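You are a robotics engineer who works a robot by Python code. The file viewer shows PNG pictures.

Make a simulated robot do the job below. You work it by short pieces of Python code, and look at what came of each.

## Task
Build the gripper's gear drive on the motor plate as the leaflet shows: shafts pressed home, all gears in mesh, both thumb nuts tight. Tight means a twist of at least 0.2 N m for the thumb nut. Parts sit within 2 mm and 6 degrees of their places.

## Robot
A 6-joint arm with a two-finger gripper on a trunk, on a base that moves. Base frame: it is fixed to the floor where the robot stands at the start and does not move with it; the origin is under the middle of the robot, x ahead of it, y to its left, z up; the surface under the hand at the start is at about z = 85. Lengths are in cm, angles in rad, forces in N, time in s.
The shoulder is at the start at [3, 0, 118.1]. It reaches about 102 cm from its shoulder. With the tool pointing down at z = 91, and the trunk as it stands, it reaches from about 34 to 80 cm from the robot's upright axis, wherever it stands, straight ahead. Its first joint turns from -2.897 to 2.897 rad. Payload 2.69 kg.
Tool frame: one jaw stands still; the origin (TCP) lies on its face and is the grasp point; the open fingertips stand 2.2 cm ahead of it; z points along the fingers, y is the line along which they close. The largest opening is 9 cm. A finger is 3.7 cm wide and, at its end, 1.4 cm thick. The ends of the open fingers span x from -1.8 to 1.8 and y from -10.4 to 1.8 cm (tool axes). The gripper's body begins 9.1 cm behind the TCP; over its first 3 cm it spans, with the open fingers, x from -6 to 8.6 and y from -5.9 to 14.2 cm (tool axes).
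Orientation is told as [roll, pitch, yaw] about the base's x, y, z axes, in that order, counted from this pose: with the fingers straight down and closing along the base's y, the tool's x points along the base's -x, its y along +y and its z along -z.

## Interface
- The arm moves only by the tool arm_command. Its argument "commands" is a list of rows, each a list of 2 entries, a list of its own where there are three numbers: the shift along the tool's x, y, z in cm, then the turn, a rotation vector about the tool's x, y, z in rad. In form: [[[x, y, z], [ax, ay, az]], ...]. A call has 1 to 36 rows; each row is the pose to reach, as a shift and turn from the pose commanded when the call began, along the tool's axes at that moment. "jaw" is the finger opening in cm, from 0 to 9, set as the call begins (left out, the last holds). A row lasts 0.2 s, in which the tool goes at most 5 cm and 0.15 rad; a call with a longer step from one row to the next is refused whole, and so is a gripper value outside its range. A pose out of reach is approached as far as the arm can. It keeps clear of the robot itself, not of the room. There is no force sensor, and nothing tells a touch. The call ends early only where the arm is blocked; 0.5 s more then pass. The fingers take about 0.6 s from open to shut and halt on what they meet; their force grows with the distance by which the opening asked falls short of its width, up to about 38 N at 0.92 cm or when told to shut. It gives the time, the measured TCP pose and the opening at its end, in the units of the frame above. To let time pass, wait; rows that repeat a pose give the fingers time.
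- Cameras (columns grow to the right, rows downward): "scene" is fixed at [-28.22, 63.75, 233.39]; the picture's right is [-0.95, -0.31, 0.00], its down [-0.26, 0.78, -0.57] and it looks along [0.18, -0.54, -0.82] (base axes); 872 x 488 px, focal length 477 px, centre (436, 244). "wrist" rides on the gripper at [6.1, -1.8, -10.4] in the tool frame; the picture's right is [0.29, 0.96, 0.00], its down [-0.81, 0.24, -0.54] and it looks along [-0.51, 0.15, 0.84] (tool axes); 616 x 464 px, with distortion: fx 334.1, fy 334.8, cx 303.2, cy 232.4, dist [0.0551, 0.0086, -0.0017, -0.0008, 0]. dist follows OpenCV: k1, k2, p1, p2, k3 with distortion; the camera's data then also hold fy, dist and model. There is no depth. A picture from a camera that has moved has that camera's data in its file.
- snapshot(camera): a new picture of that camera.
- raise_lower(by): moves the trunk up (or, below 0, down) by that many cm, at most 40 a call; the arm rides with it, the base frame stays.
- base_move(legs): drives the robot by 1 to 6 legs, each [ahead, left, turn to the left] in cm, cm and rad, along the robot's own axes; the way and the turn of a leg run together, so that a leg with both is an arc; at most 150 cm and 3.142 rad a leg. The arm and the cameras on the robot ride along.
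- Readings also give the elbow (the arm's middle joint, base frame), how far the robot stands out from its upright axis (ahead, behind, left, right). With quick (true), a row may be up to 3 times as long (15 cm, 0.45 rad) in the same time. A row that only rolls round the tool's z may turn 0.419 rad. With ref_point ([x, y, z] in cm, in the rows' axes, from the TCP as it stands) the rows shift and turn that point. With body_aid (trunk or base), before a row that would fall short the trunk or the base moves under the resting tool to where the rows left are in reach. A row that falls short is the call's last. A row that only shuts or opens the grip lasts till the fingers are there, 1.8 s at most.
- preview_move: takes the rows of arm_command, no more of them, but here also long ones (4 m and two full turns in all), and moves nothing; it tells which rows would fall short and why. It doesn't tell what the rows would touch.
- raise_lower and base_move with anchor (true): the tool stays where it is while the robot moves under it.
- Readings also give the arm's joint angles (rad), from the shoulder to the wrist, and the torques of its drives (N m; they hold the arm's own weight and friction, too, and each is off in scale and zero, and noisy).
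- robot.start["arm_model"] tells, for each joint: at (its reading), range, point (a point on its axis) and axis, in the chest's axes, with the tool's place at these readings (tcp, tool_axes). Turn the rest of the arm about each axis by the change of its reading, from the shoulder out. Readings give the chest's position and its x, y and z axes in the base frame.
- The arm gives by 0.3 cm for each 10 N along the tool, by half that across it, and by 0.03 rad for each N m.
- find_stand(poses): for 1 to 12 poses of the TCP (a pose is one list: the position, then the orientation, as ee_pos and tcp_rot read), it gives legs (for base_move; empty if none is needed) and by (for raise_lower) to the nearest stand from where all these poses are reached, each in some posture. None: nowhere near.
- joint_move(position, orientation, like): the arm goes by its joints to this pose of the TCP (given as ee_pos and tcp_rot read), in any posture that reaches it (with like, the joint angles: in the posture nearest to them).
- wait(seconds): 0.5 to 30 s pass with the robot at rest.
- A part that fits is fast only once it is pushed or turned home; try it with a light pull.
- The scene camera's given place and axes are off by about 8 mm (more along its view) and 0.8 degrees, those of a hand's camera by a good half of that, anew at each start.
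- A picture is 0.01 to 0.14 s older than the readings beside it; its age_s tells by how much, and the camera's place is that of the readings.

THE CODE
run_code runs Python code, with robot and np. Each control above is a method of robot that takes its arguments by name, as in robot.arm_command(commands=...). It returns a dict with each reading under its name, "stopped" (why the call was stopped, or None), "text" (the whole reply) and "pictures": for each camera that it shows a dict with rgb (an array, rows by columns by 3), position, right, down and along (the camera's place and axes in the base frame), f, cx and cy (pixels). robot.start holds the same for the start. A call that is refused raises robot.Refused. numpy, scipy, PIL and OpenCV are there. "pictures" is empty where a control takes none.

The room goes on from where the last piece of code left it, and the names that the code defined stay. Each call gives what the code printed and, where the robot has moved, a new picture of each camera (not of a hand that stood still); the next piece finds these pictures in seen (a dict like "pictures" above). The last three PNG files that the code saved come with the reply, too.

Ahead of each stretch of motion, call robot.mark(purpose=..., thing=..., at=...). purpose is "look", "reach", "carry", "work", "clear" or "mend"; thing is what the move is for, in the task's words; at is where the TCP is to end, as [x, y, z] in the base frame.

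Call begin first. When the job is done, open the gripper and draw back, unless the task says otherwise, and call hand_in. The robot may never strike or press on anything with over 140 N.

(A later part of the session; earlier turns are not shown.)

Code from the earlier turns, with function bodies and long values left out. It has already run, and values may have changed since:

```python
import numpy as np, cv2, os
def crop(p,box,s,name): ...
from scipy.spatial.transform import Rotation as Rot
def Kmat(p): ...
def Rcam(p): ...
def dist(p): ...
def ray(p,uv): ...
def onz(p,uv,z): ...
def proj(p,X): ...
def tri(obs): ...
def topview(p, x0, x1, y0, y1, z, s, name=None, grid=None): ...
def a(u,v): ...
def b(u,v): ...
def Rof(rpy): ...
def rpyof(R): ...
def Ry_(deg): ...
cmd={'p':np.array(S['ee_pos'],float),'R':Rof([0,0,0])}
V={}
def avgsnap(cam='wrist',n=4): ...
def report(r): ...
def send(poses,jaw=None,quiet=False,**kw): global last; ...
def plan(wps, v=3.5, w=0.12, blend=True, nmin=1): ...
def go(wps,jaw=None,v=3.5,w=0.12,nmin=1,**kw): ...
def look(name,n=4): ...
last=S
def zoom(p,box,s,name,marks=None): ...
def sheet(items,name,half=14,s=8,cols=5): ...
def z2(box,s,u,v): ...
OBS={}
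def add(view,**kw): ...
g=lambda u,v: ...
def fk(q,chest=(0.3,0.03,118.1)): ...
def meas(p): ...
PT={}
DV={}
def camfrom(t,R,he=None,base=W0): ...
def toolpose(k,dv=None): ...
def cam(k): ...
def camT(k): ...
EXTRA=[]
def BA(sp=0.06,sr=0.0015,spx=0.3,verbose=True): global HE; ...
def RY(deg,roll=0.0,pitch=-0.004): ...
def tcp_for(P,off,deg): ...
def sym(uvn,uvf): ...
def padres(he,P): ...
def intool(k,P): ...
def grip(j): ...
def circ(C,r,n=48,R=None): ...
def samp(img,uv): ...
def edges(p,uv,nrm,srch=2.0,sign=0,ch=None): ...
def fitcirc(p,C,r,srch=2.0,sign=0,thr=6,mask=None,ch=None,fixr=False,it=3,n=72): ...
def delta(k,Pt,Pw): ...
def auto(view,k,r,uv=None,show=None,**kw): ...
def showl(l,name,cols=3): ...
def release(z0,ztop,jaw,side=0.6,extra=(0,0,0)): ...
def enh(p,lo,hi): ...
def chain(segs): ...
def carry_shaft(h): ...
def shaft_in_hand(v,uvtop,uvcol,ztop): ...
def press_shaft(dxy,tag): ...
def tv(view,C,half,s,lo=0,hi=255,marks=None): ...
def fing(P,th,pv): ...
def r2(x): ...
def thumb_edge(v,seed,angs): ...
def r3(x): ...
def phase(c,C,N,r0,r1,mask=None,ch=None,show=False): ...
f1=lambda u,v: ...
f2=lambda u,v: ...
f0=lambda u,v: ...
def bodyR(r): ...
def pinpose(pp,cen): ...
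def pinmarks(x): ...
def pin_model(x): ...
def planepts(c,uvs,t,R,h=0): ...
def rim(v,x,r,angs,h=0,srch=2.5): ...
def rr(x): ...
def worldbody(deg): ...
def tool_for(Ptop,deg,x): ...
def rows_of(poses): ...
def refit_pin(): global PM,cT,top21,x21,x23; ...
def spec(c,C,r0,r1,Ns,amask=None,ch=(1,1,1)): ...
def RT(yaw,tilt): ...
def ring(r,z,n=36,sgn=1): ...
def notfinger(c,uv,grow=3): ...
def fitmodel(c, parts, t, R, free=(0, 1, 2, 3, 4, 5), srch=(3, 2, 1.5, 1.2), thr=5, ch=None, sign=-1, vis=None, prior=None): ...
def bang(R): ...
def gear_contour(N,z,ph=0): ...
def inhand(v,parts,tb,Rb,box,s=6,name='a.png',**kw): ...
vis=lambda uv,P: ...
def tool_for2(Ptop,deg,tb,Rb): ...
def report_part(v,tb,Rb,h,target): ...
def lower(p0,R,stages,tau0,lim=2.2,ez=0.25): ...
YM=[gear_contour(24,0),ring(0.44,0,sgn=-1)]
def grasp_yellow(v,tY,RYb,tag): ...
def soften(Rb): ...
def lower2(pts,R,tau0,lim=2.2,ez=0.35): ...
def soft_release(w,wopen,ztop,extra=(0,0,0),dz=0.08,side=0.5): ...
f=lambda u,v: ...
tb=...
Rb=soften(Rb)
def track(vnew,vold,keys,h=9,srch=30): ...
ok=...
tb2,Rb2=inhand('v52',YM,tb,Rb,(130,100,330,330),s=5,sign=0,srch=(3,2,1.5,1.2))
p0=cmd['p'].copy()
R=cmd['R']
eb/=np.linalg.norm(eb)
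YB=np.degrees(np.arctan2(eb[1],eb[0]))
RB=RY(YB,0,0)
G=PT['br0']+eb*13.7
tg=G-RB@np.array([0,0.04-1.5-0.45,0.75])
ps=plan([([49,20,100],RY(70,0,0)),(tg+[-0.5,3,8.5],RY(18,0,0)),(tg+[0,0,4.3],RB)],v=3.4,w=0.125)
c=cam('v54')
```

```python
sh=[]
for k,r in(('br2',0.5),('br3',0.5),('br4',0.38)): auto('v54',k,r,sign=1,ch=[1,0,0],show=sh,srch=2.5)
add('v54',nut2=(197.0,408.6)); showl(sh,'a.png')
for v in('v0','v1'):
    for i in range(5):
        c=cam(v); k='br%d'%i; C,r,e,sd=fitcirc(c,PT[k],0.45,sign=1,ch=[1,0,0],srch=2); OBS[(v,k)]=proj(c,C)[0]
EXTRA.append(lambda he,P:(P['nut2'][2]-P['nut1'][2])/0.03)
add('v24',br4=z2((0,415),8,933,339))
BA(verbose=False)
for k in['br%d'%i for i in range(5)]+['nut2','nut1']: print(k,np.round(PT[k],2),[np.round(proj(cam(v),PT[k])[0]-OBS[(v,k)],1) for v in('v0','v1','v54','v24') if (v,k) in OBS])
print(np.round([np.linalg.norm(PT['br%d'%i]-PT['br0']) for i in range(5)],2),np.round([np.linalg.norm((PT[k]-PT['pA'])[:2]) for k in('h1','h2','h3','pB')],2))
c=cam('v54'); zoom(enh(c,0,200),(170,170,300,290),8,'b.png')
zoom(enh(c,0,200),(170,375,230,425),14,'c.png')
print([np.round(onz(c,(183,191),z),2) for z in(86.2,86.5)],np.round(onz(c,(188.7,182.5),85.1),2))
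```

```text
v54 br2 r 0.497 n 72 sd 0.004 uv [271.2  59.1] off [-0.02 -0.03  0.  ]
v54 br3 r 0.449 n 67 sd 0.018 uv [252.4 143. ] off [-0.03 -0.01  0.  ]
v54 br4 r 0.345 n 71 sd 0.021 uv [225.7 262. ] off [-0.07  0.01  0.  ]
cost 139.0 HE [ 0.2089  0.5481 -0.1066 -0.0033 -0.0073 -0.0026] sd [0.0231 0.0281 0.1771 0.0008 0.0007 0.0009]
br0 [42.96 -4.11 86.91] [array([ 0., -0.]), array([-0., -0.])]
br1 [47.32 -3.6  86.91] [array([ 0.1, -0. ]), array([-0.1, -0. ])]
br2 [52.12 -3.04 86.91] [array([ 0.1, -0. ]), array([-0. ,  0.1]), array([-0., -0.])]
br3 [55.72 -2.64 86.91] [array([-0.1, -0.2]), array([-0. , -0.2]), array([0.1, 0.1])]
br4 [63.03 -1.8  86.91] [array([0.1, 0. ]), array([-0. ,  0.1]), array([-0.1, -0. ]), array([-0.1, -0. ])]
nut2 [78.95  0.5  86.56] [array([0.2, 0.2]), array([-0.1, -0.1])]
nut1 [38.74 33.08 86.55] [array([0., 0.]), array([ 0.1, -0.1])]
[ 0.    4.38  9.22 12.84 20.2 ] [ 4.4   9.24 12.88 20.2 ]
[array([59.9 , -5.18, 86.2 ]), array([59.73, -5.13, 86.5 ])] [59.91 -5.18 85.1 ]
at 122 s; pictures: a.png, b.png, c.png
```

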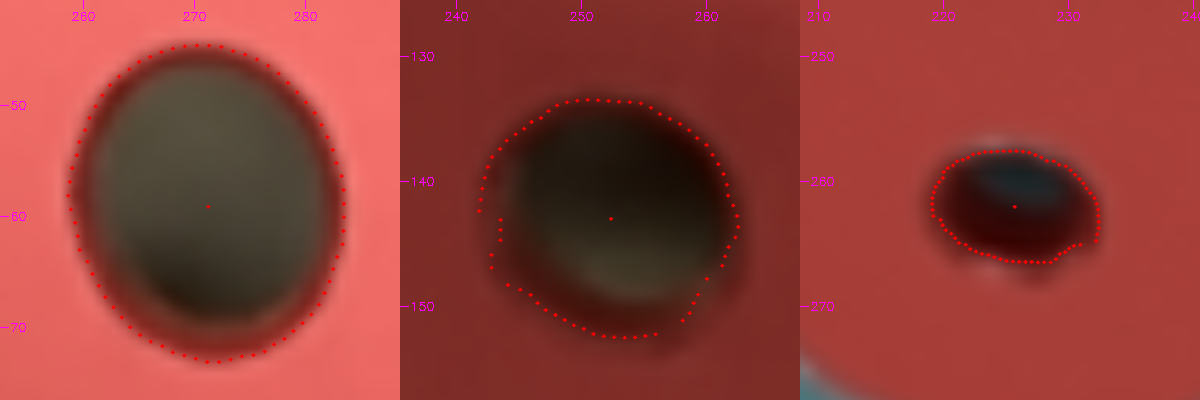

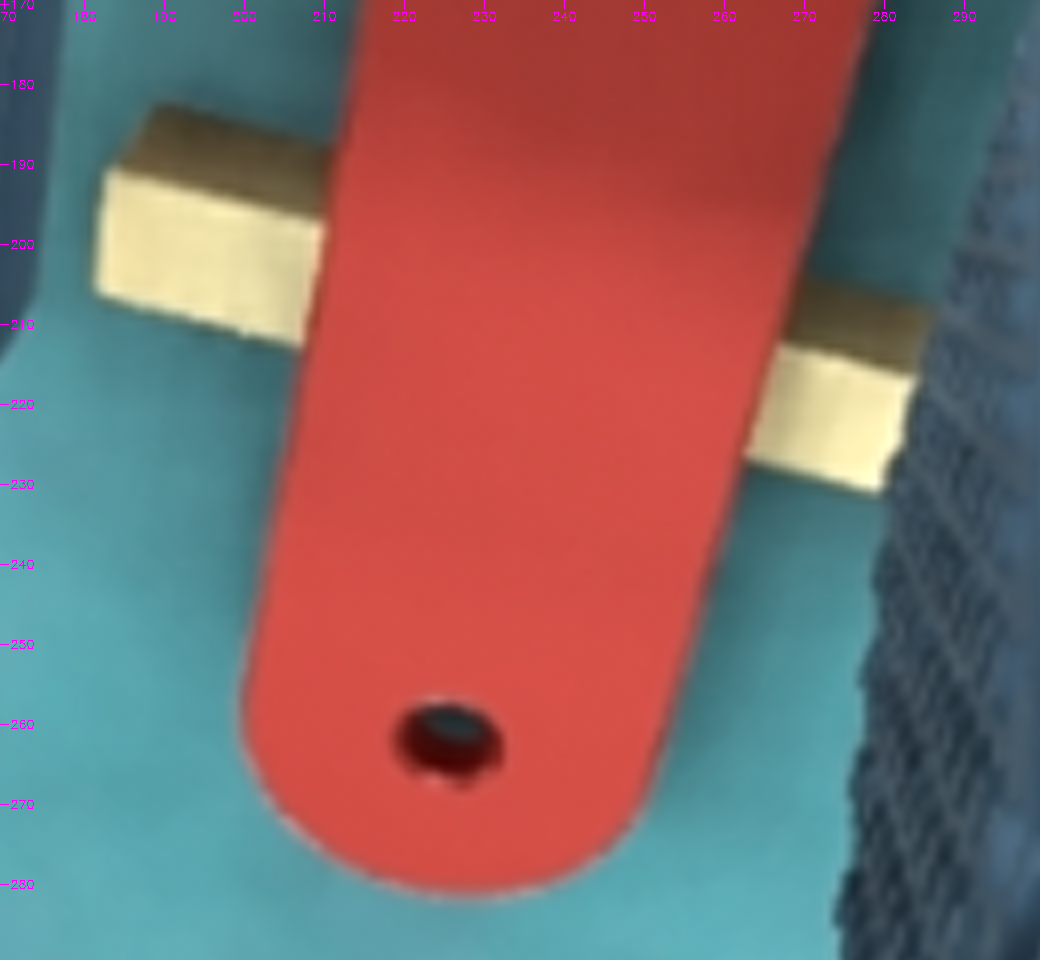

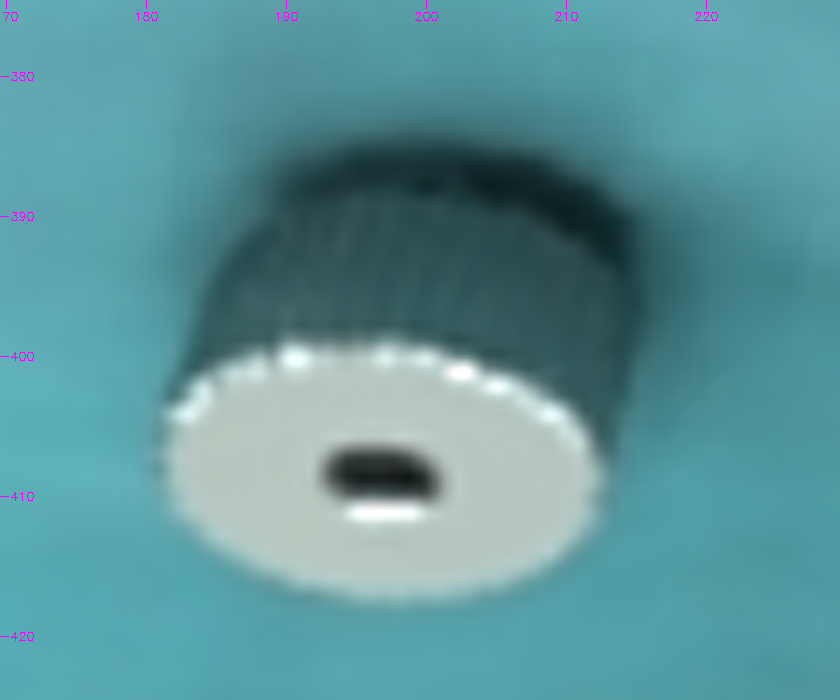

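```python
SH=np.array([0,4.39,9.23,12.85,20.2]); SG=13.9
def bridge_model():
    # body: origin on the top face at the grip place, x toward the far end (br4), z down
    parts=[]
    for s_,r in zip(SH,(0.39,0.5,0.5,0.5,0.39)):
        P,N=ring(r,0,24,-1); parts.append((P+[s_-SG,0,0],N))
    xs=np.arange(0,20.2,0.25)-SG
    for sg in(1,-1): parts.append((np.c_[xs,xs*0+1.5*sg,xs*0],np.tile([0,sg,0.],(len(xs),1))))
    A=np.linspace(-np.pi/2,np.pi/2,25); N=np.c_[np.cos(A),np.sin(A),0*A]
    parts.append((N*1.5+[20.2-SG,0,0],N)); parts.append((-N*1.5+[-SG,0,0],-N))
    return parts
BM=bridge_model()
eb=PT['br4']-PT['br0']; eb[2]=0; eb/=np.linalg.norm(eb); YB=np.degrees(np.arctan2(eb[1],eb[0])); G=PT['br0']+eb*SG
c=cam('v54'); tBr,RBr,m=fitmodel(c,BM,G,worldbody(YB),sign=-1,ch=[1,-0.5,-0.5],srch=(2,1.5,1.2)); print(tBr,G,RBr[:,2],bang(RBr),YB)
zoom(c,(170,0,350,300),3.5,'a.png',m)
t_,R_=toolpose('v54'); want=np.array([0,0.04-1.5-0.05,0.68]); print(t_-cmd['p'],np.degrees(rpyof(R_)))
R=RY(YB-0.15,-0.003,-0.003); tg=G-Ry_(YB)@want-(t_-cmd['p'])*0.5; y=R[:,1]; print(tg)
send([(tg+y*0.4+[0,0,3.3],R),(tg+y*0.4+[0,0,2.0],R),(tg+y*0.35+[0,0,0.9],R),(tg+y*0.22+[0,0,0.3],R),(tg+y*0.08+[0,0,0.05],R),(tg,R)])
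look('v55',6)
tb,Rb=inhand('v55',BM,want,Ry_(YB).T@worldbody(YB),(150,0,370,360),s=3,sign=-1,ch=[1,-0.5,-0.5],srch=(6,4,3,2,1.5,1.2),name='b.png')
```

```text
n 189 rms 0.35 sd [0.009 0.004 0.023 0.018 0.004 0.001]
[56.81047509 -2.50621816 86.83790682] [56.77210958 -2.5166863  86.90586321] [ 2.67723723e-03 -3.89579389e-05 -9.99996415e-01] 6.531798200857341 6.565720519180364
[-0.07295168  0.10338017  0.03238398] [0.25423437 0.26165424 6.76224284]
[56.63592778 -1.06827994 87.56967122]
t 123.9 ee [56.56, -0.95, 87.47] rot [-0.004, -0.006, 0.109] w 4.23 | cmd [56.64 -1.07 87.57] err [-0.08  0.12 -0.1 ] [-0.0007 -0.0031 -0.003 ] stopped None
   q [0.017, 0.819, 0.0, 1.843, -0.005, 0.471, -0.122] tau [-0.91, -25.24, 0.18, -5.22, -0.02, 0.03, -0.02] chest [0.44, -0.06, 118.07]
v55 cam in tool [  5.92  -1.93 -10.43]
n 154 rms 0.3 sd [0.007 0.004 0.013 0.012 0.002 0.001]
v55 in tool [-0.041 -1.534  0.737] tiltx,tilty,spin [ -0.66   0.18 179.75]
at 124 s; pictures: scene, wrist, a.png, b.png
```

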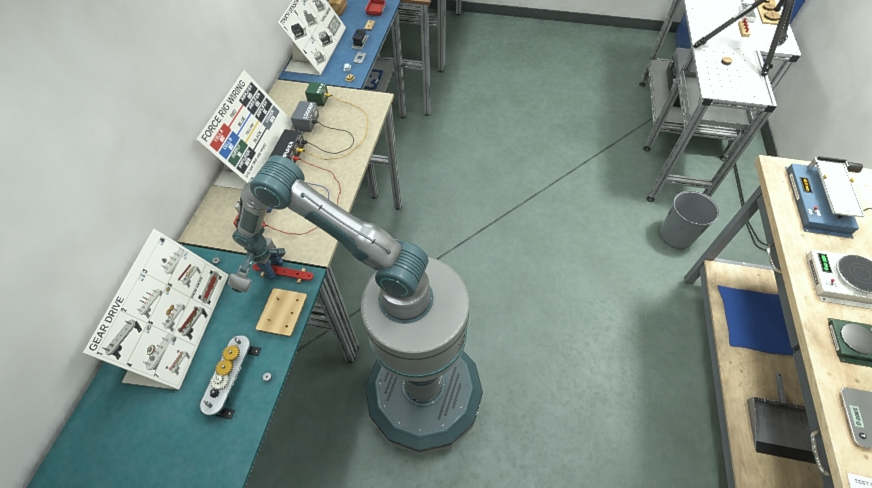

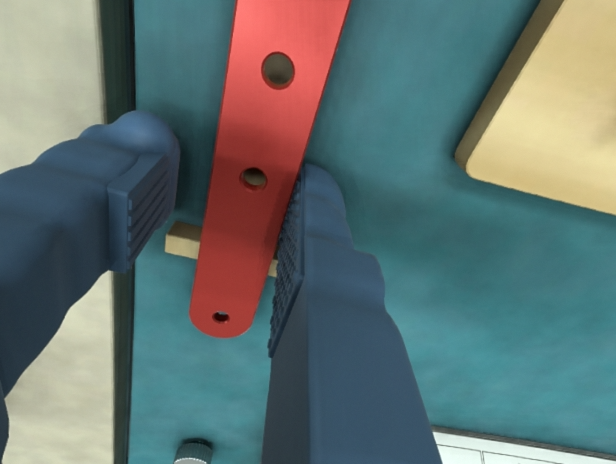

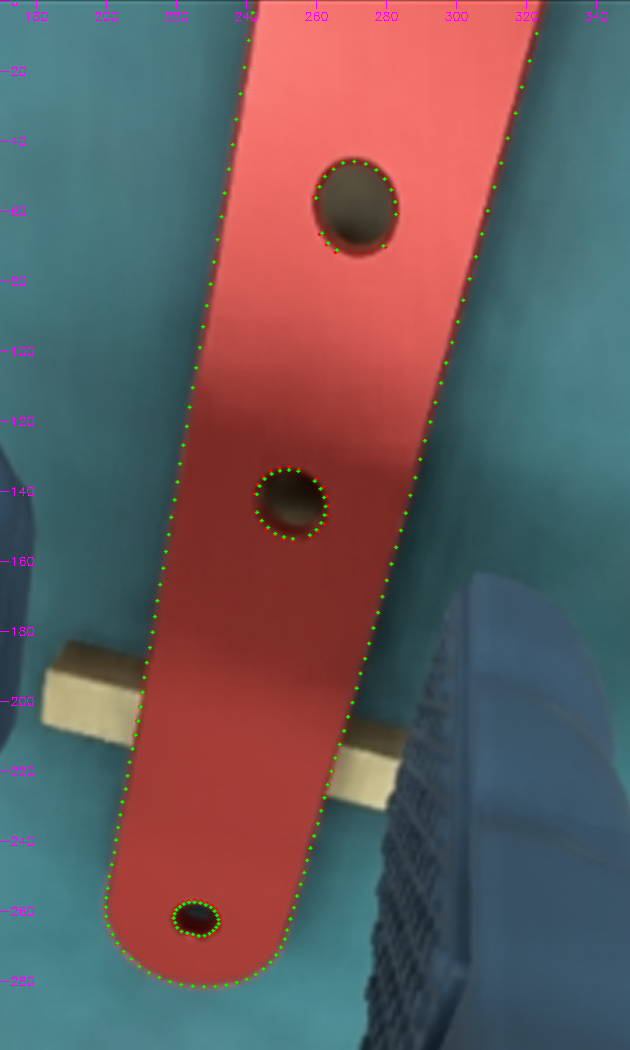

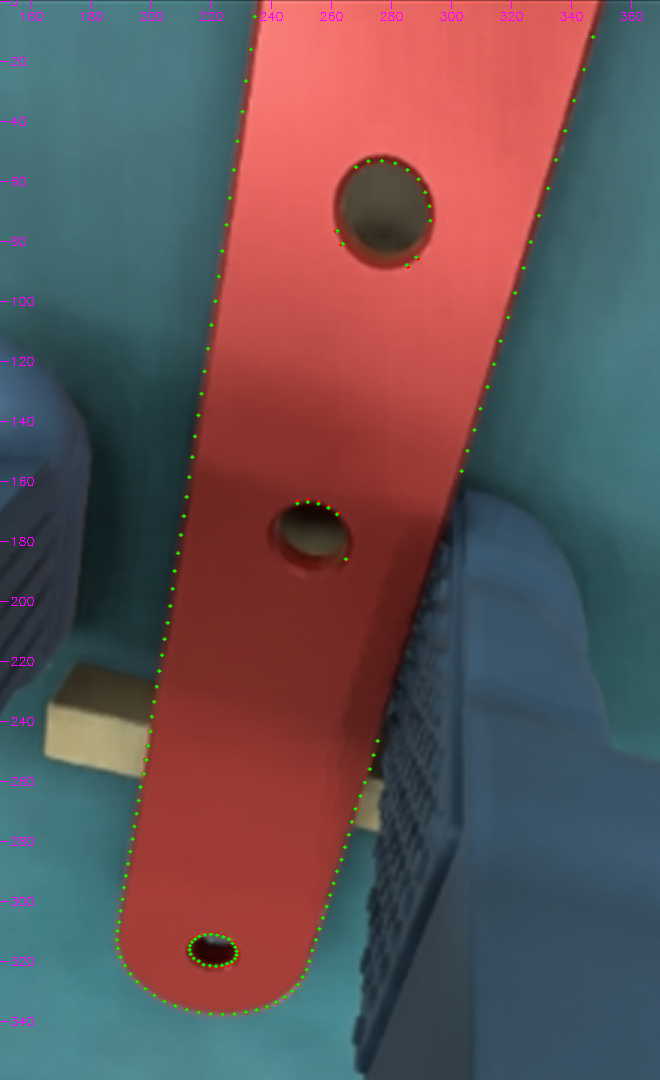

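```python
BK=dict(s=3,sign=-1,ch=[1,-0.5,-0.5])
grip(0)
robot.mark(purpose='carry',thing='bridge',at=[47.3,40.7,95.2])
p0=cmd['p'].copy()
send([(p0+[0,0,dz],cmd['R']) for dz in(0.3,0.9,1.7,2.4)])
look('v56',8)
tb,Rb=inhand('v56',BM,tb+[0,0.08,0],Rb,(150,0,370,360),srch=(5,4,3,2,1.5,1.2),**BK)
```

```text
t 124.7 ee [56.63, -1.07, 87.61] rot [-0.003, -0.005, 0.109] w 2.9 | cmd [56.64 -1.07 87.57] err [-0.01 -0.    0.04] [ 0.0002 -0.002  -0.003 ] stopped None
   q [0.019, 0.819, 0.0, 1.841, -0.003, 0.473, -0.126] tau [-0.61, -24.95, 0.09, -4.79, -0.01, 0.06, -0.02] chest [0.43, -0.05, 118.07]
t 125.9 ee [56.62, -1.12, 90.04] rot [-0.003, -0.005, 0.109] w 2.9 | cmd [56.64 -1.07 89.97] err [-0.02 -0.05  0.07] [ 0.0002 -0.002  -0.003 ] stopped None
   q [0.019, 0.77, 0.0, 1.848, -0.003, 0.517, -0.126] tau [-0.94, -25.65, -0.07, -5.73, -0.12, 0.14, 0.0] chest [0.44, -0.06, 118.07]
v56 cam in tool [  5.95  -1.84 -10.51]
n 136 rms 0.28 sd [0.007 0.004 0.014 0.012 0.002 0.001]
v56 in tool [-0.026 -1.438  0.774] tiltx,tilty,spin [-4.6000e-01  1.0000e-01  1.7975e+02]
at 126 s; pictures: scene, wrist, a.png
```

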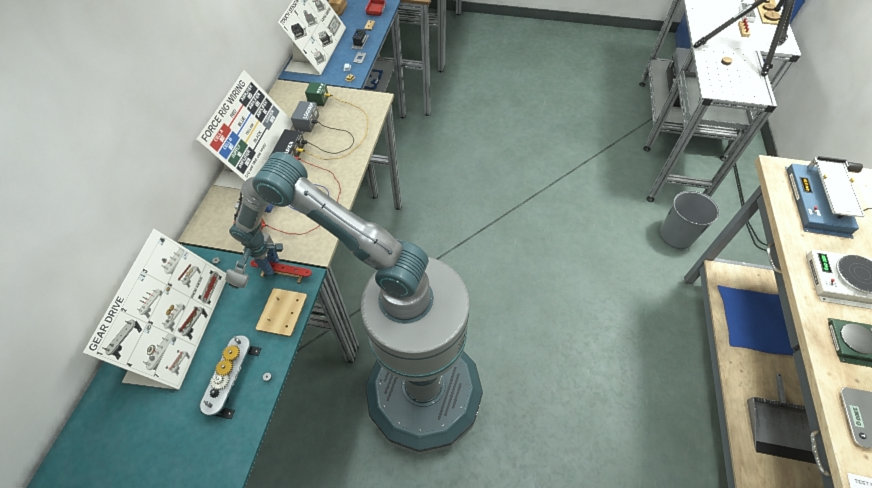

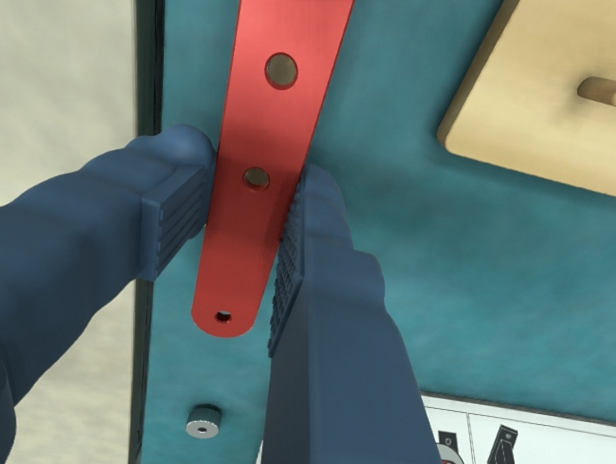

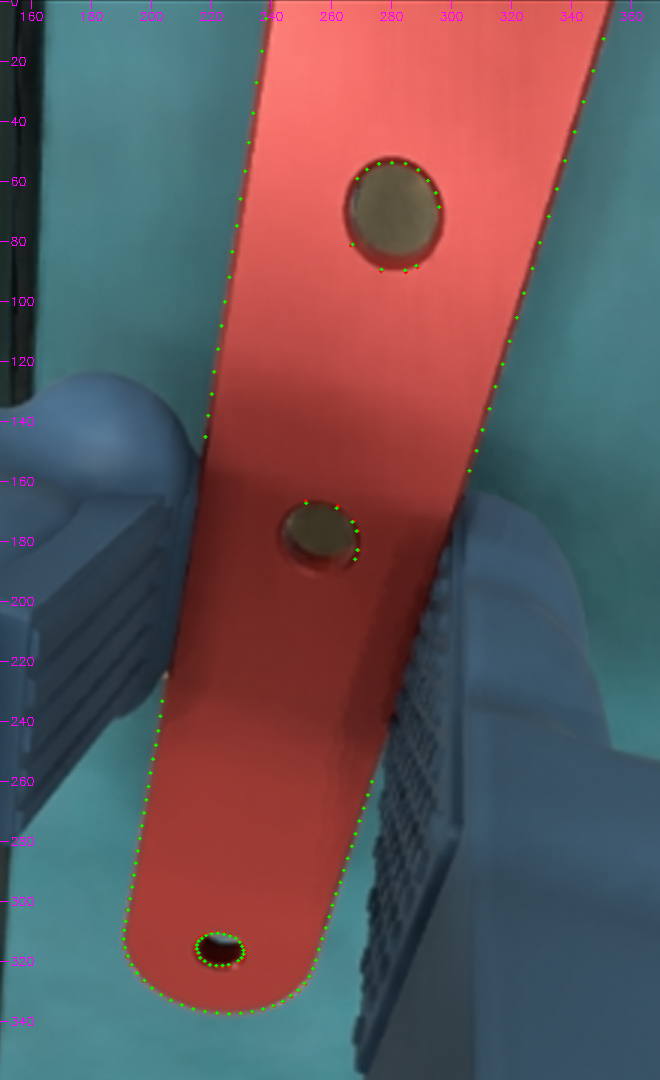

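```python
def fixb(tb): return tb+[0.038,0,-0.07]
ep=PT['tB']+PT['pB']-PT['tA']-PT['pA']; ep[2]=0; ep/=np.linalg.norm(ep); YPL=np.degrees(np.arctan2(ep[1],ep[0]))
A0=(PT['tA']+PT['pA'])/2; GP=A0+ep*SG; GP[2]=PT['tA'][2]; print(YPL,GP)
e=Rot.from_matrix(Rb).as_euler('XYZ'); e[0]*=0.3; Rb=Rot.from_euler('XYZ',e).as_matrix()
t1,R1=tool_for2(GP+[0,0,0.6+1.0],YPL,fixb(tb),Rb); print(t1,np.degrees(rpyof(R1)))
p0=cmd['p'].copy()
ps=plan([(p0+[-0.7,2.5,6],RY(14,0,0)),([52,20,101],RY(62,0,0)),(t1+[0.4,-3.5,2.0],R1),(t1+[0,-0.2,1.0],None),(t1,None)],v=3.0,w=0.11); print(len(ps))
send(ps)
look('v57',8); c=cam('v57')
zoom(c,(130,0,380,420),3,'a.png',[proj(c,[PT[k] for k in('tA','pB','tB','scrB')])]);
```

```text
97.36800172292025 [48.76291827 40.86852408 95.73559371]
[47.33333361 40.70138991 98.03663413] [-0.13790132 -0.09967015 97.11718975]
19
t 130.6 ee [47.44, 40.77, 98.04] rot [0.002, -0.007, 1.694] w 2.9 | cmd [47.33 40.7  98.04] err [0.11 0.07 0.  ] [ 0.0047  0.005  -0.001 ] stopped None
   q [-0.742, 0.74, 0.0, 1.607, 0.007, 0.789, -0.96] tau [-0.81, -27.31, -0.03, -7.31, -0.02, 0.05, 0.0] chest [0.21, 0.31, 118.15]
v57 cam in tool [  6.14  -1.8  -10.29]
at 131 s; pictures: scene, wrist, a.png
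```

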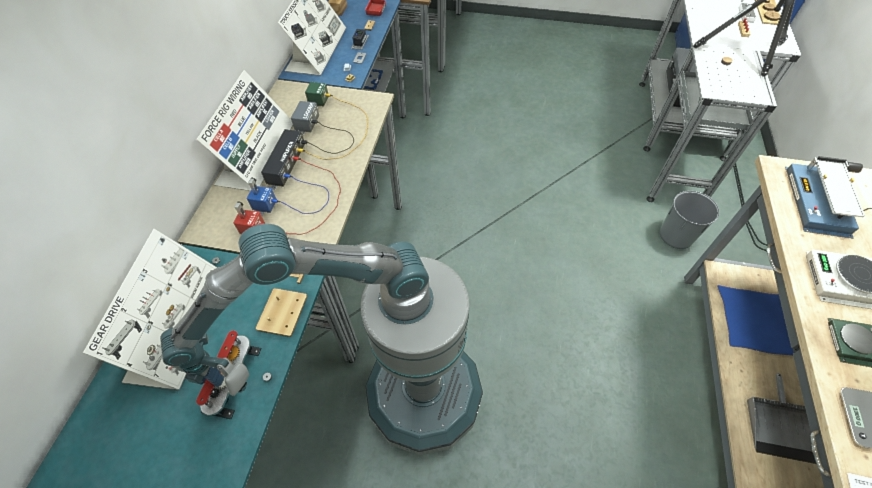

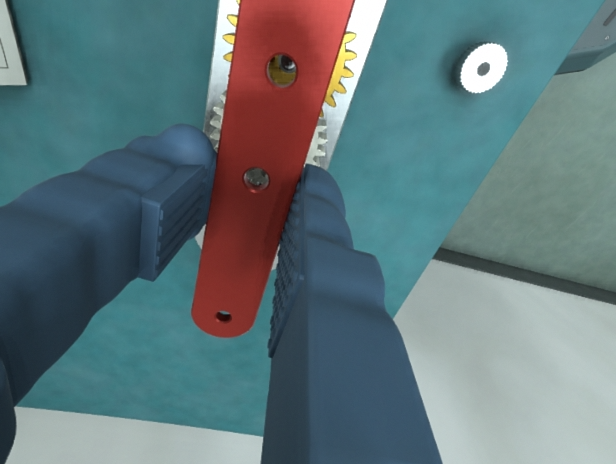

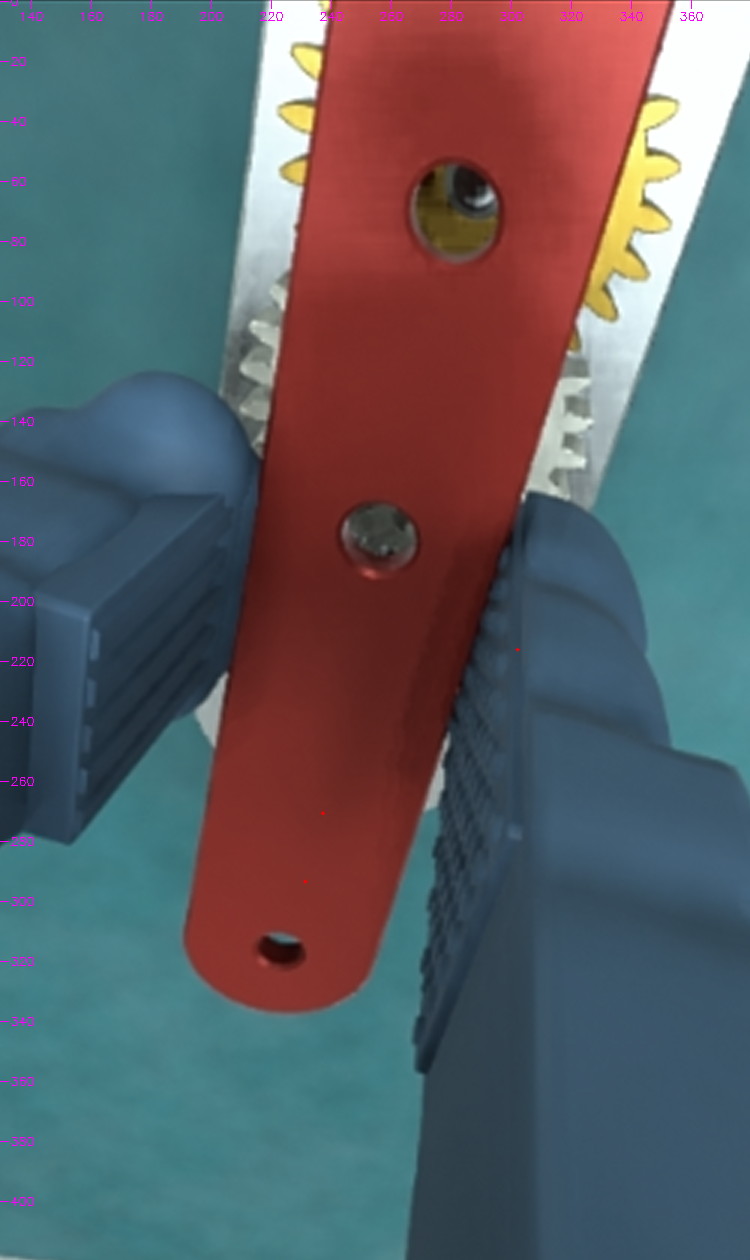

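```python
en=np.array([ep[1],-ep[0],0])  # toward +x
ZP=PT['h2'][2]
def plate_edges(v,c=None,offs=(3.5,-3.5),srch=4):
    c=c or cam(v); out=[]
    for o in offs:
        ss=np.arange(0,20.2,0.25); X=np.r_[A0[:2],ZP]+ss[:,None]*ep+o*en; uv=proj(c,X)
        n=proj(c,X+0.01*np.sign(o)*en)-uv; tg=proj(c,X+0.01*ep)-uv; nr=np.c_[tg[:,1],-tg[:,0]]; nr/=np.linalg.norm(nr,axis=1)[:,None]; nr*=np.sign((n*nr).sum(1))[:,None]
        e,pk=edges(c,uv,nr,srch,-1,[1,0,0]); I=samp(c['img'],(e+nr*3)[None])[0]; J=samp(c['img'],(e-nr*3)[None])[0]
        ok=(pk>20)&notfinger(c,uv,5)&(I[:,1]>I[:,0]*1.25)&(J[:,0]<J[:,1]*1.05)&(J[:,0]>J[:,1]*0.8)
        out.append((ss[ok],e[ok]))
    return out
for v in('v6','v7','v12','v14','v33','v35','v40','v44','v46','v50','v53','v57'):
    c=cam(v); s_=''
    for ss,e in plate_edges(v):
        if len(ss)<6: continue
        X=np.array([onz(c,q,ZP) for q in e])-A0; a_=X@ep; l=X@en; pf=np.polyfit(a_-a_.mean(),l,1)
        s_+=' | off %.3f slope %.4f n%d s%.1f-%.1f sd %.3f'%(pf[1],pf[0],len(ss),a_.min(),a_.max(),np.std(l-np.polyval(pf,a_-a_.mean())))
    print(v,s_)
zoom(enh(cam('v57'),0,200),(260,45,305,95),16,'a.png',[proj(cam('v57'),circ([49.37,36.2,94.82],0.26,24))]);
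```

```text
v6  | off 3.352 slope -0.0017 n29 s7.2-14.2 sd 0.020 | off -3.320 slope -0.0016 n33 s5.5-13.7 sd 0.006
v7  | off 3.379 slope 0.0062 n17 s9.0-13.2 sd 0.008 | off -3.327 slope -0.0027 n19 s8.5-13.2 sd 0.008
v12  | off 3.366 slope 0.0074 n23 s7.7-13.5 sd 0.011 | off -3.319 slope -0.0019 n28 s6.3-13.2 sd 0.006
v14  | off 3.383 slope 0.0009 n20 s4.0-9.7 sd 0.008 | off -3.317 slope 0.0007 n12 s6.0-9.7 sd 0.004
v33  | off 3.376 slope 0.0089 n17 s7.5-12.2 sd 0.008 | off -3.328 slope -0.0025 n27 s6.3-13.2 sd 0.010
v35  | off 3.360 slope 0.0016 n49 s7.2-20.0 sd 0.023 | off -3.336 slope -0.0036 n30 s5.5-12.7 sd 0.008
v40  | off 3.342 slope -0.0036 n51 s7.5-20.0 sd 0.014 | off -3.348 slope -0.0145 n18 s7.8-12.7 sd 0.013
v44  | off 3.362 slope -0.0011 n36 s3.5-20.0 sd 0.022 | off -3.337 slope -0.0090 n18 s3.5-8.7 sd 0.012
v46  | off 3.346 slope -0.0009 n63 s3.5-20.0 sd 0.018 | off -3.361 slope -0.0012 n41 s1.5-20.0 sd 0.023
v50  | off 3.339 slope -0.0014 n50 s-0.0-20.0 sd 0.022 | off -3.358 slope -0.0008 n21 s0.5-20.0 sd 0.030
v53  | off 3.352 slope -0.0024 n74 s0.5-20.0 sd 0.020 | off -3.370 slope -0.0010 n41 s0.8-20.0 sd 0.024
v57  | off 3.350 slope 0.0012 n13 s8.7-13.0 sd 0.008 | off -3.358 slope -0.0020 n30 s6.5-13.7 sd 0.010
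at 131 s; pictures: a.png
```

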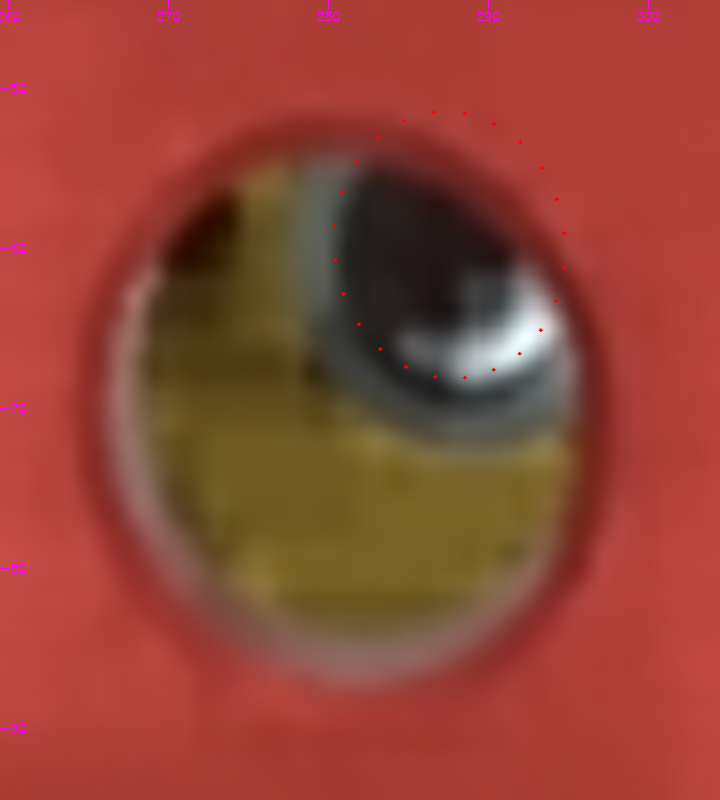

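```python
add('v46',u2=(218.2,182.5)); add('v53',u2=(211.6,253.9)); add('v52',u2=z2((130,100),5,358,1066)); add('v57',u2=(288.5,60.4))
auto('v57','nut1',0.34,sign=1,srch=3)
EXTRA.append(lambda he,P:(P['u2'][2]-P['t1'][2])/0.03)
BA(verbose=False); print(PT['u2'],PT['h2'],[np.round(proj(cam(v),PT['u2'])[0]-OBS[(v,'u2')],1) for v in('v46','v53','v52','v57')])
tb2,Rb2=inhand('v57',BM,tb,Rb,(150,0,370,360),srch=(2,1.5,1.2),name=None,**BK)
def bridge_off(v,tb,Rb):
    t,R=toolpose(v); Rw=R@Rb; print('DV',np.round(DV.get(v,np.zeros(6)),3),'yaw',round(bang(Rw),3),YPL,'axis',np.round(Rw[:,2],4)); out=[]
    for s_,k in((0,'tA'),(20.2,'tB')):
        h=t+R@fixb(tb)+Rw@[s_-SG,0,0.6]; T=np.r_[(PT[k]+PT['p'+k[1]])[:2]/2,PT[k][2]]; d=T-h; out.append(d); print(k,'along %.3f across %.3f dz %.3f'%(d@ep,d@en,d[2]))
    c=cam(v); s_=''
    for ss,e in plate_edges(v):
        if len(ss)<6: continue
        X=np.array([onz(c,q,ZP) for q in e])-A0; a_=X@ep; l=X@en; pf=np.polyfit(a_-a_.mean(),l,1); s_+=' | off %.3f slope %.4f n%d'%(pf[1],pf[0],len(ss))
    print(s_); return out
dA,dB=bridge_off('v57',tb2,Rb2)
```

```text
v57 nut1 r 0.343 n 72 sd 0.007 uv [483.1  68.7] off [-0.05  0.03  0.  ]
cost 145.3 HE [ 0.2083  0.5488 -0.1072 -0.0033 -0.0073 -0.0026] sd [0.023  0.0281 0.1769 0.0008 0.0007 0.0009]
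[49.35142064 36.19108891 94.84730369] [49.36765572 36.23478623 91.17255474] [array([ 0.3, -0. ]), array([ 0.2, -0.3]), array([-0.6,  0.1]), array([0. , 0.1])]
n 141 rms 0.37 sd [0.01  0.004 0.017 0.012 0.002 0.001]
v57 in tool [-0.071 -1.432  0.832] tiltx,tilty,spin [-1.9000e-01 -5.0000e-02  1.7977e+02]
DV [ 0.011 -0.008 -0.023 -0.001 -0.001  0.001] yaw 97.397 97.36800172292025 axis [-0.0051  0.0055 -1.    ]
tA along -0.070 across -0.118 dz -0.767
tB along -0.085 across -0.110 dz -0.886
 | off 3.361 slope 0.0017 n13 | off -3.337 slope -0.0021 n28
at 131 s; pictures: none, as the robot has not moved
```

```python
import inspect
print(cmd['p'], rpyof(cmd['R']))
print({k:last[k] for k in last if k not in ('pictures','text')})
print({k:np.round(v,2) for k,v in PT.items()})
from PIL import Image
Image.fromarray(V['v57']['rgb']).resize((1232,928),Image.LANCZOS).save('a.png')
```

```text
[47.33333361 40.70138991 98.03663413] [-0.00240683 -0.00173957  1.69501472]
{'stopped': None, 'time_s': 130.6, 'ee_pos': [47.44, 40.77, 98.04], 'tcp_rot': [0.002, -0.007, 1.694], 'gripper_width': 2.9, 'joint angles': [-0.742, 0.74, 0.0, 1.607, 0.007, 0.789, -0.96], 'joint torques': [-0.81, -27.31, -0.03, -7.31, -0.02, 0.05, 0.0], 'elbow': [24.97, 20.52, 145.55], "joints allow a turn about the tool's z of": [3.84, -1.92], 'trunk travel left (down, up)': [-25.0, 29.0], 'robot x, y, heading': [0.39, -0.28, -0.001], 'stands out': [53.7, 27.0, 46.8, 27.0], 'chest position': [0.21, 0.31, 118.15], 'chest axes': [[1.0, 0.0, -0.0028], [0.0, 1.0, -0.0022], [0.0028, 0.0022, 1.0]]}
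{'br0': array([42.96, -4.11, 86.91]), 'br1': array([47.32, -3.6 , 86.91]), 'br2': array([52.12, -3.04, 86.91]), 'br3': array([55.72, -2.64, 86.91]), 'br4': array([63.03, -1.79, 86.91]), 'g1': array([48.91,  7.72, 88.8 ]), 'h1': array([49.99, 31.44, 91.17]), 'h2': array([49.37, 36.23, 91.17]), 'h3': array([48.89, 39.85, 91.17]), 'nut1': array([38.74, 33.08, 86.55]), 'pin': array([60.4 , 31.85, 87.24]), 's1': array([42.6 ,  5.81, 90.38]), 's2': array([41.93, 10.77, 90.37]), 's3': array([41.22, 15.72, 90.37]), 'scrA': array([46.8 , 26.5 , 85.91]), 'c1': array([42.59,  5.86, 86.97]), 'c2': array([41.93, 10.8 , 86.98]), 'c3': array([41.24, 15.74, 86.99]), 'scrB': array([44.18, 46.71, 85.92]), 'mb': array([48.39, 43.65, 91.49]), 'mt': array([48.42, 43.67, 93.51]), 'pA': array([50.55, 27.08, 93.94]), 'pB': array([47.96, 47.1 , 93.94]), 'tA': array([50.54, 27.1 , 95.74]), 'tB': array([47.96, 47.11, 95.75]), 'g2': array([47.79, 15.64, 88.8 ]), 't3': array([48.92, 39.91, 94.89]), 'scrA2': array([54.36, 27.47, 85.91]), 't2': array([49.53, 36.23, 94.84]), 't1': array([49.98, 31.48, 94.84]), 'wg': array([60.59,  9.94, 87.42]), 'nut2': array([78.95,  0.5 , 86.56]), 'u2': array([49.35, 36.19, 94.85])}
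at 131 s; pictures: a.png
```

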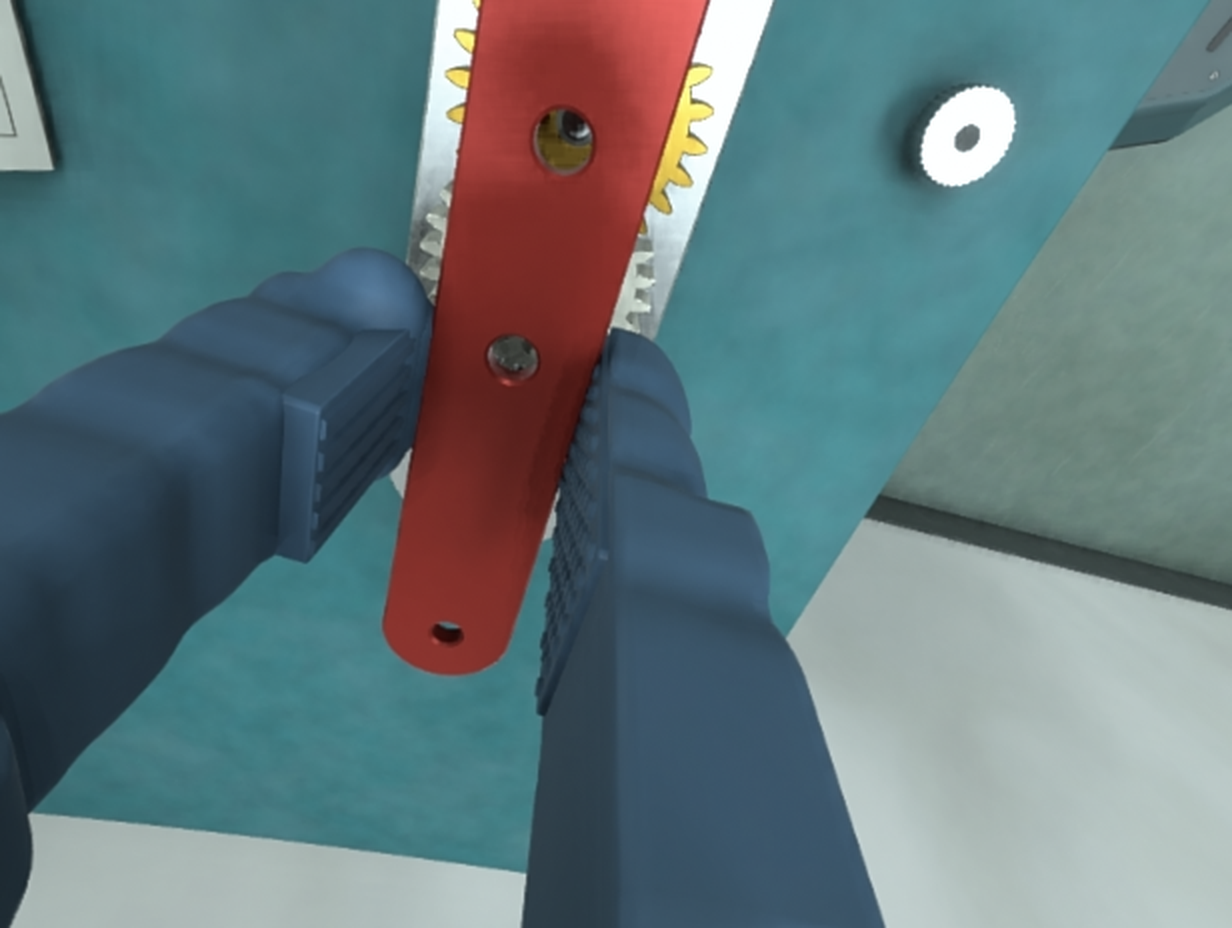

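```python
print(ep,en)
en3=np.r_[en[:2],0]; ep3=np.r_[ep[:2],0]
p=cmd['p']-0.09*en3-0.05*ep3+np.array([0,0,-0.35])
robot.mark(purpose='carry',thing='bridge',at=[float(p[0]),float(p[1]),95.3])
R=cmd['R'].copy()
r=send([(p,R)])
look('v58')
print(last['ee_pos'],last['tcp_rot'],last['joint torques'])
print(auto('v58','nut1',0.34,sign=1,srch=3))
Image.fromarray(V['v58']['rgb']).resize((1232,928),Image.LANCZOS).save('a.png')
print(V['v58'].keys())
```

```text
[-0.12824175  0.99174294  0.        ] [0.99174294 0.12824175 0.        ]
t 131.2 ee [47.46, 40.76, 97.6] rot [0.002, -0.007, 1.694] w 2.9 | cmd [47.25 40.64 97.69] err [ 0.21  0.12 -0.09] [ 0.0047  0.005  -0.001 ] stopped None
   q [-0.742, 0.744, 0.0, 1.609, 0.007, 0.782, -0.96] tau [-1.18, -27.64, 0.04, -7.37, -0.06, 0.13, 0.0] chest [0.22, 0.32, 118.15]
v58 cam in tool [  6.09  -1.77 -10.49]
[47.46, 40.76, 97.6] [0.002, -0.007, 1.694] [-1.18, -27.64, 0.04, -7.37, -0.06, 0.13, 0.0]
v58 nut1 r 0.345 n 72 sd 0.008 uv [484.   70.2] off [0.02 0.1  0.  ]
(array([38.75623206, 33.17542346, 86.55155045]), np.float64(0.3448438772635634))
dict_keys(['position', 'right', 'down', 'along', 'f', 'cx', 'cy', 'fy', 'dist', 'model', 'age_s', 'rgb', 'img', 'ee', 'rot', 'cmd', 'q', 'w'])
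at 131 s; pictures: scene, wrist, a.png
```

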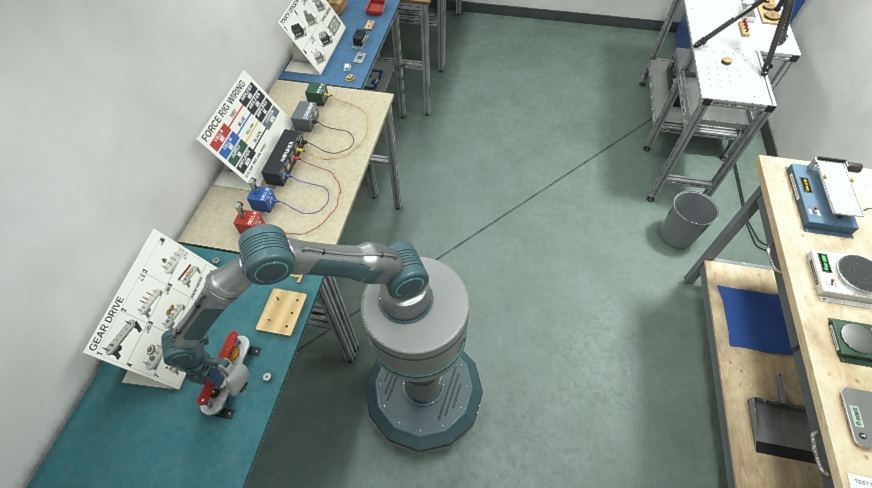

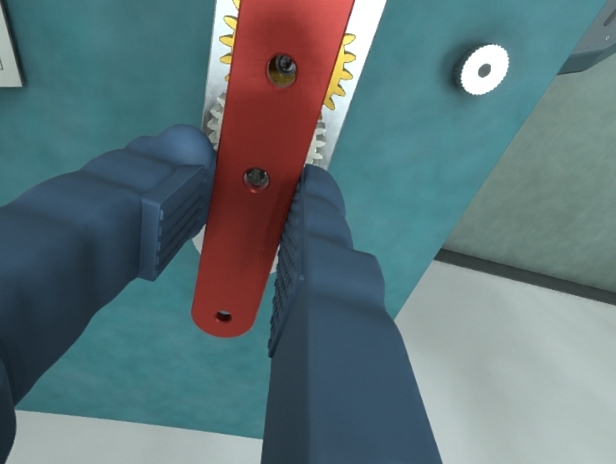

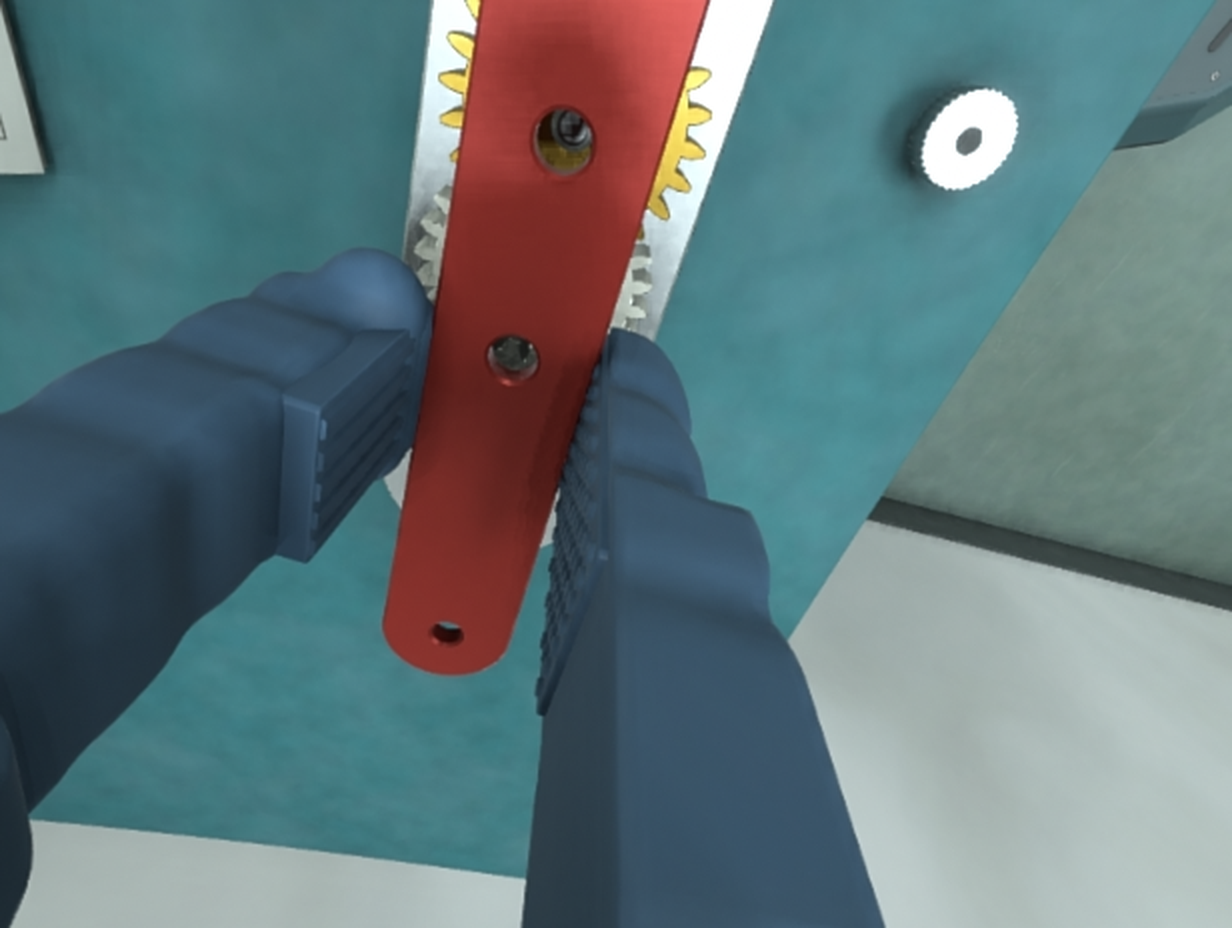

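```python
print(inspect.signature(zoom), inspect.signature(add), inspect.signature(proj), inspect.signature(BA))
im=V['v58']['rgb']
def crop(v,box,s,name,marks=()):
    from PIL import ImageDraw
    im=Image.fromarray(V[v]['rgb']).crop(box).resize(((box[2]-box[0])*s,(box[3]-box[1])*s),Image.BICUBIC)
    a=np.asarray(im).astype(float); 
    im=Image.fromarray((255*(a/255)**0.6).astype(np.uint8))
    d=ImageDraw.Draw(im)
    for (u,w) in marks:
        x=(u+0.5-box[0])*s;y=(w+0.5-box[1])*s
        d.ellipse([x-2,y-2,x+2,y+2],fill=(0,255,0))
    im.save(name)
print([ (k,OBS[k]) for k in OBS][-3:] if isinstance(globals().get('OBS'),dict) else globals().get('OBS',[])[-6:])
crop('v58',(258,44,308,94),16,'a.png')
crop('v57',(258,44,308,94),16,'b.png')
crop('v58',(198,295,248,345),16,'c.png')
```

```text
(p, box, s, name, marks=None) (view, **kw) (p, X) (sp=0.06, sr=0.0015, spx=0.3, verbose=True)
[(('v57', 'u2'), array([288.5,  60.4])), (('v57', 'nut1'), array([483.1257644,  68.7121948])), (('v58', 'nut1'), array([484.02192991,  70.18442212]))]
at 131 s; pictures: a.png, b.png, c.png
```

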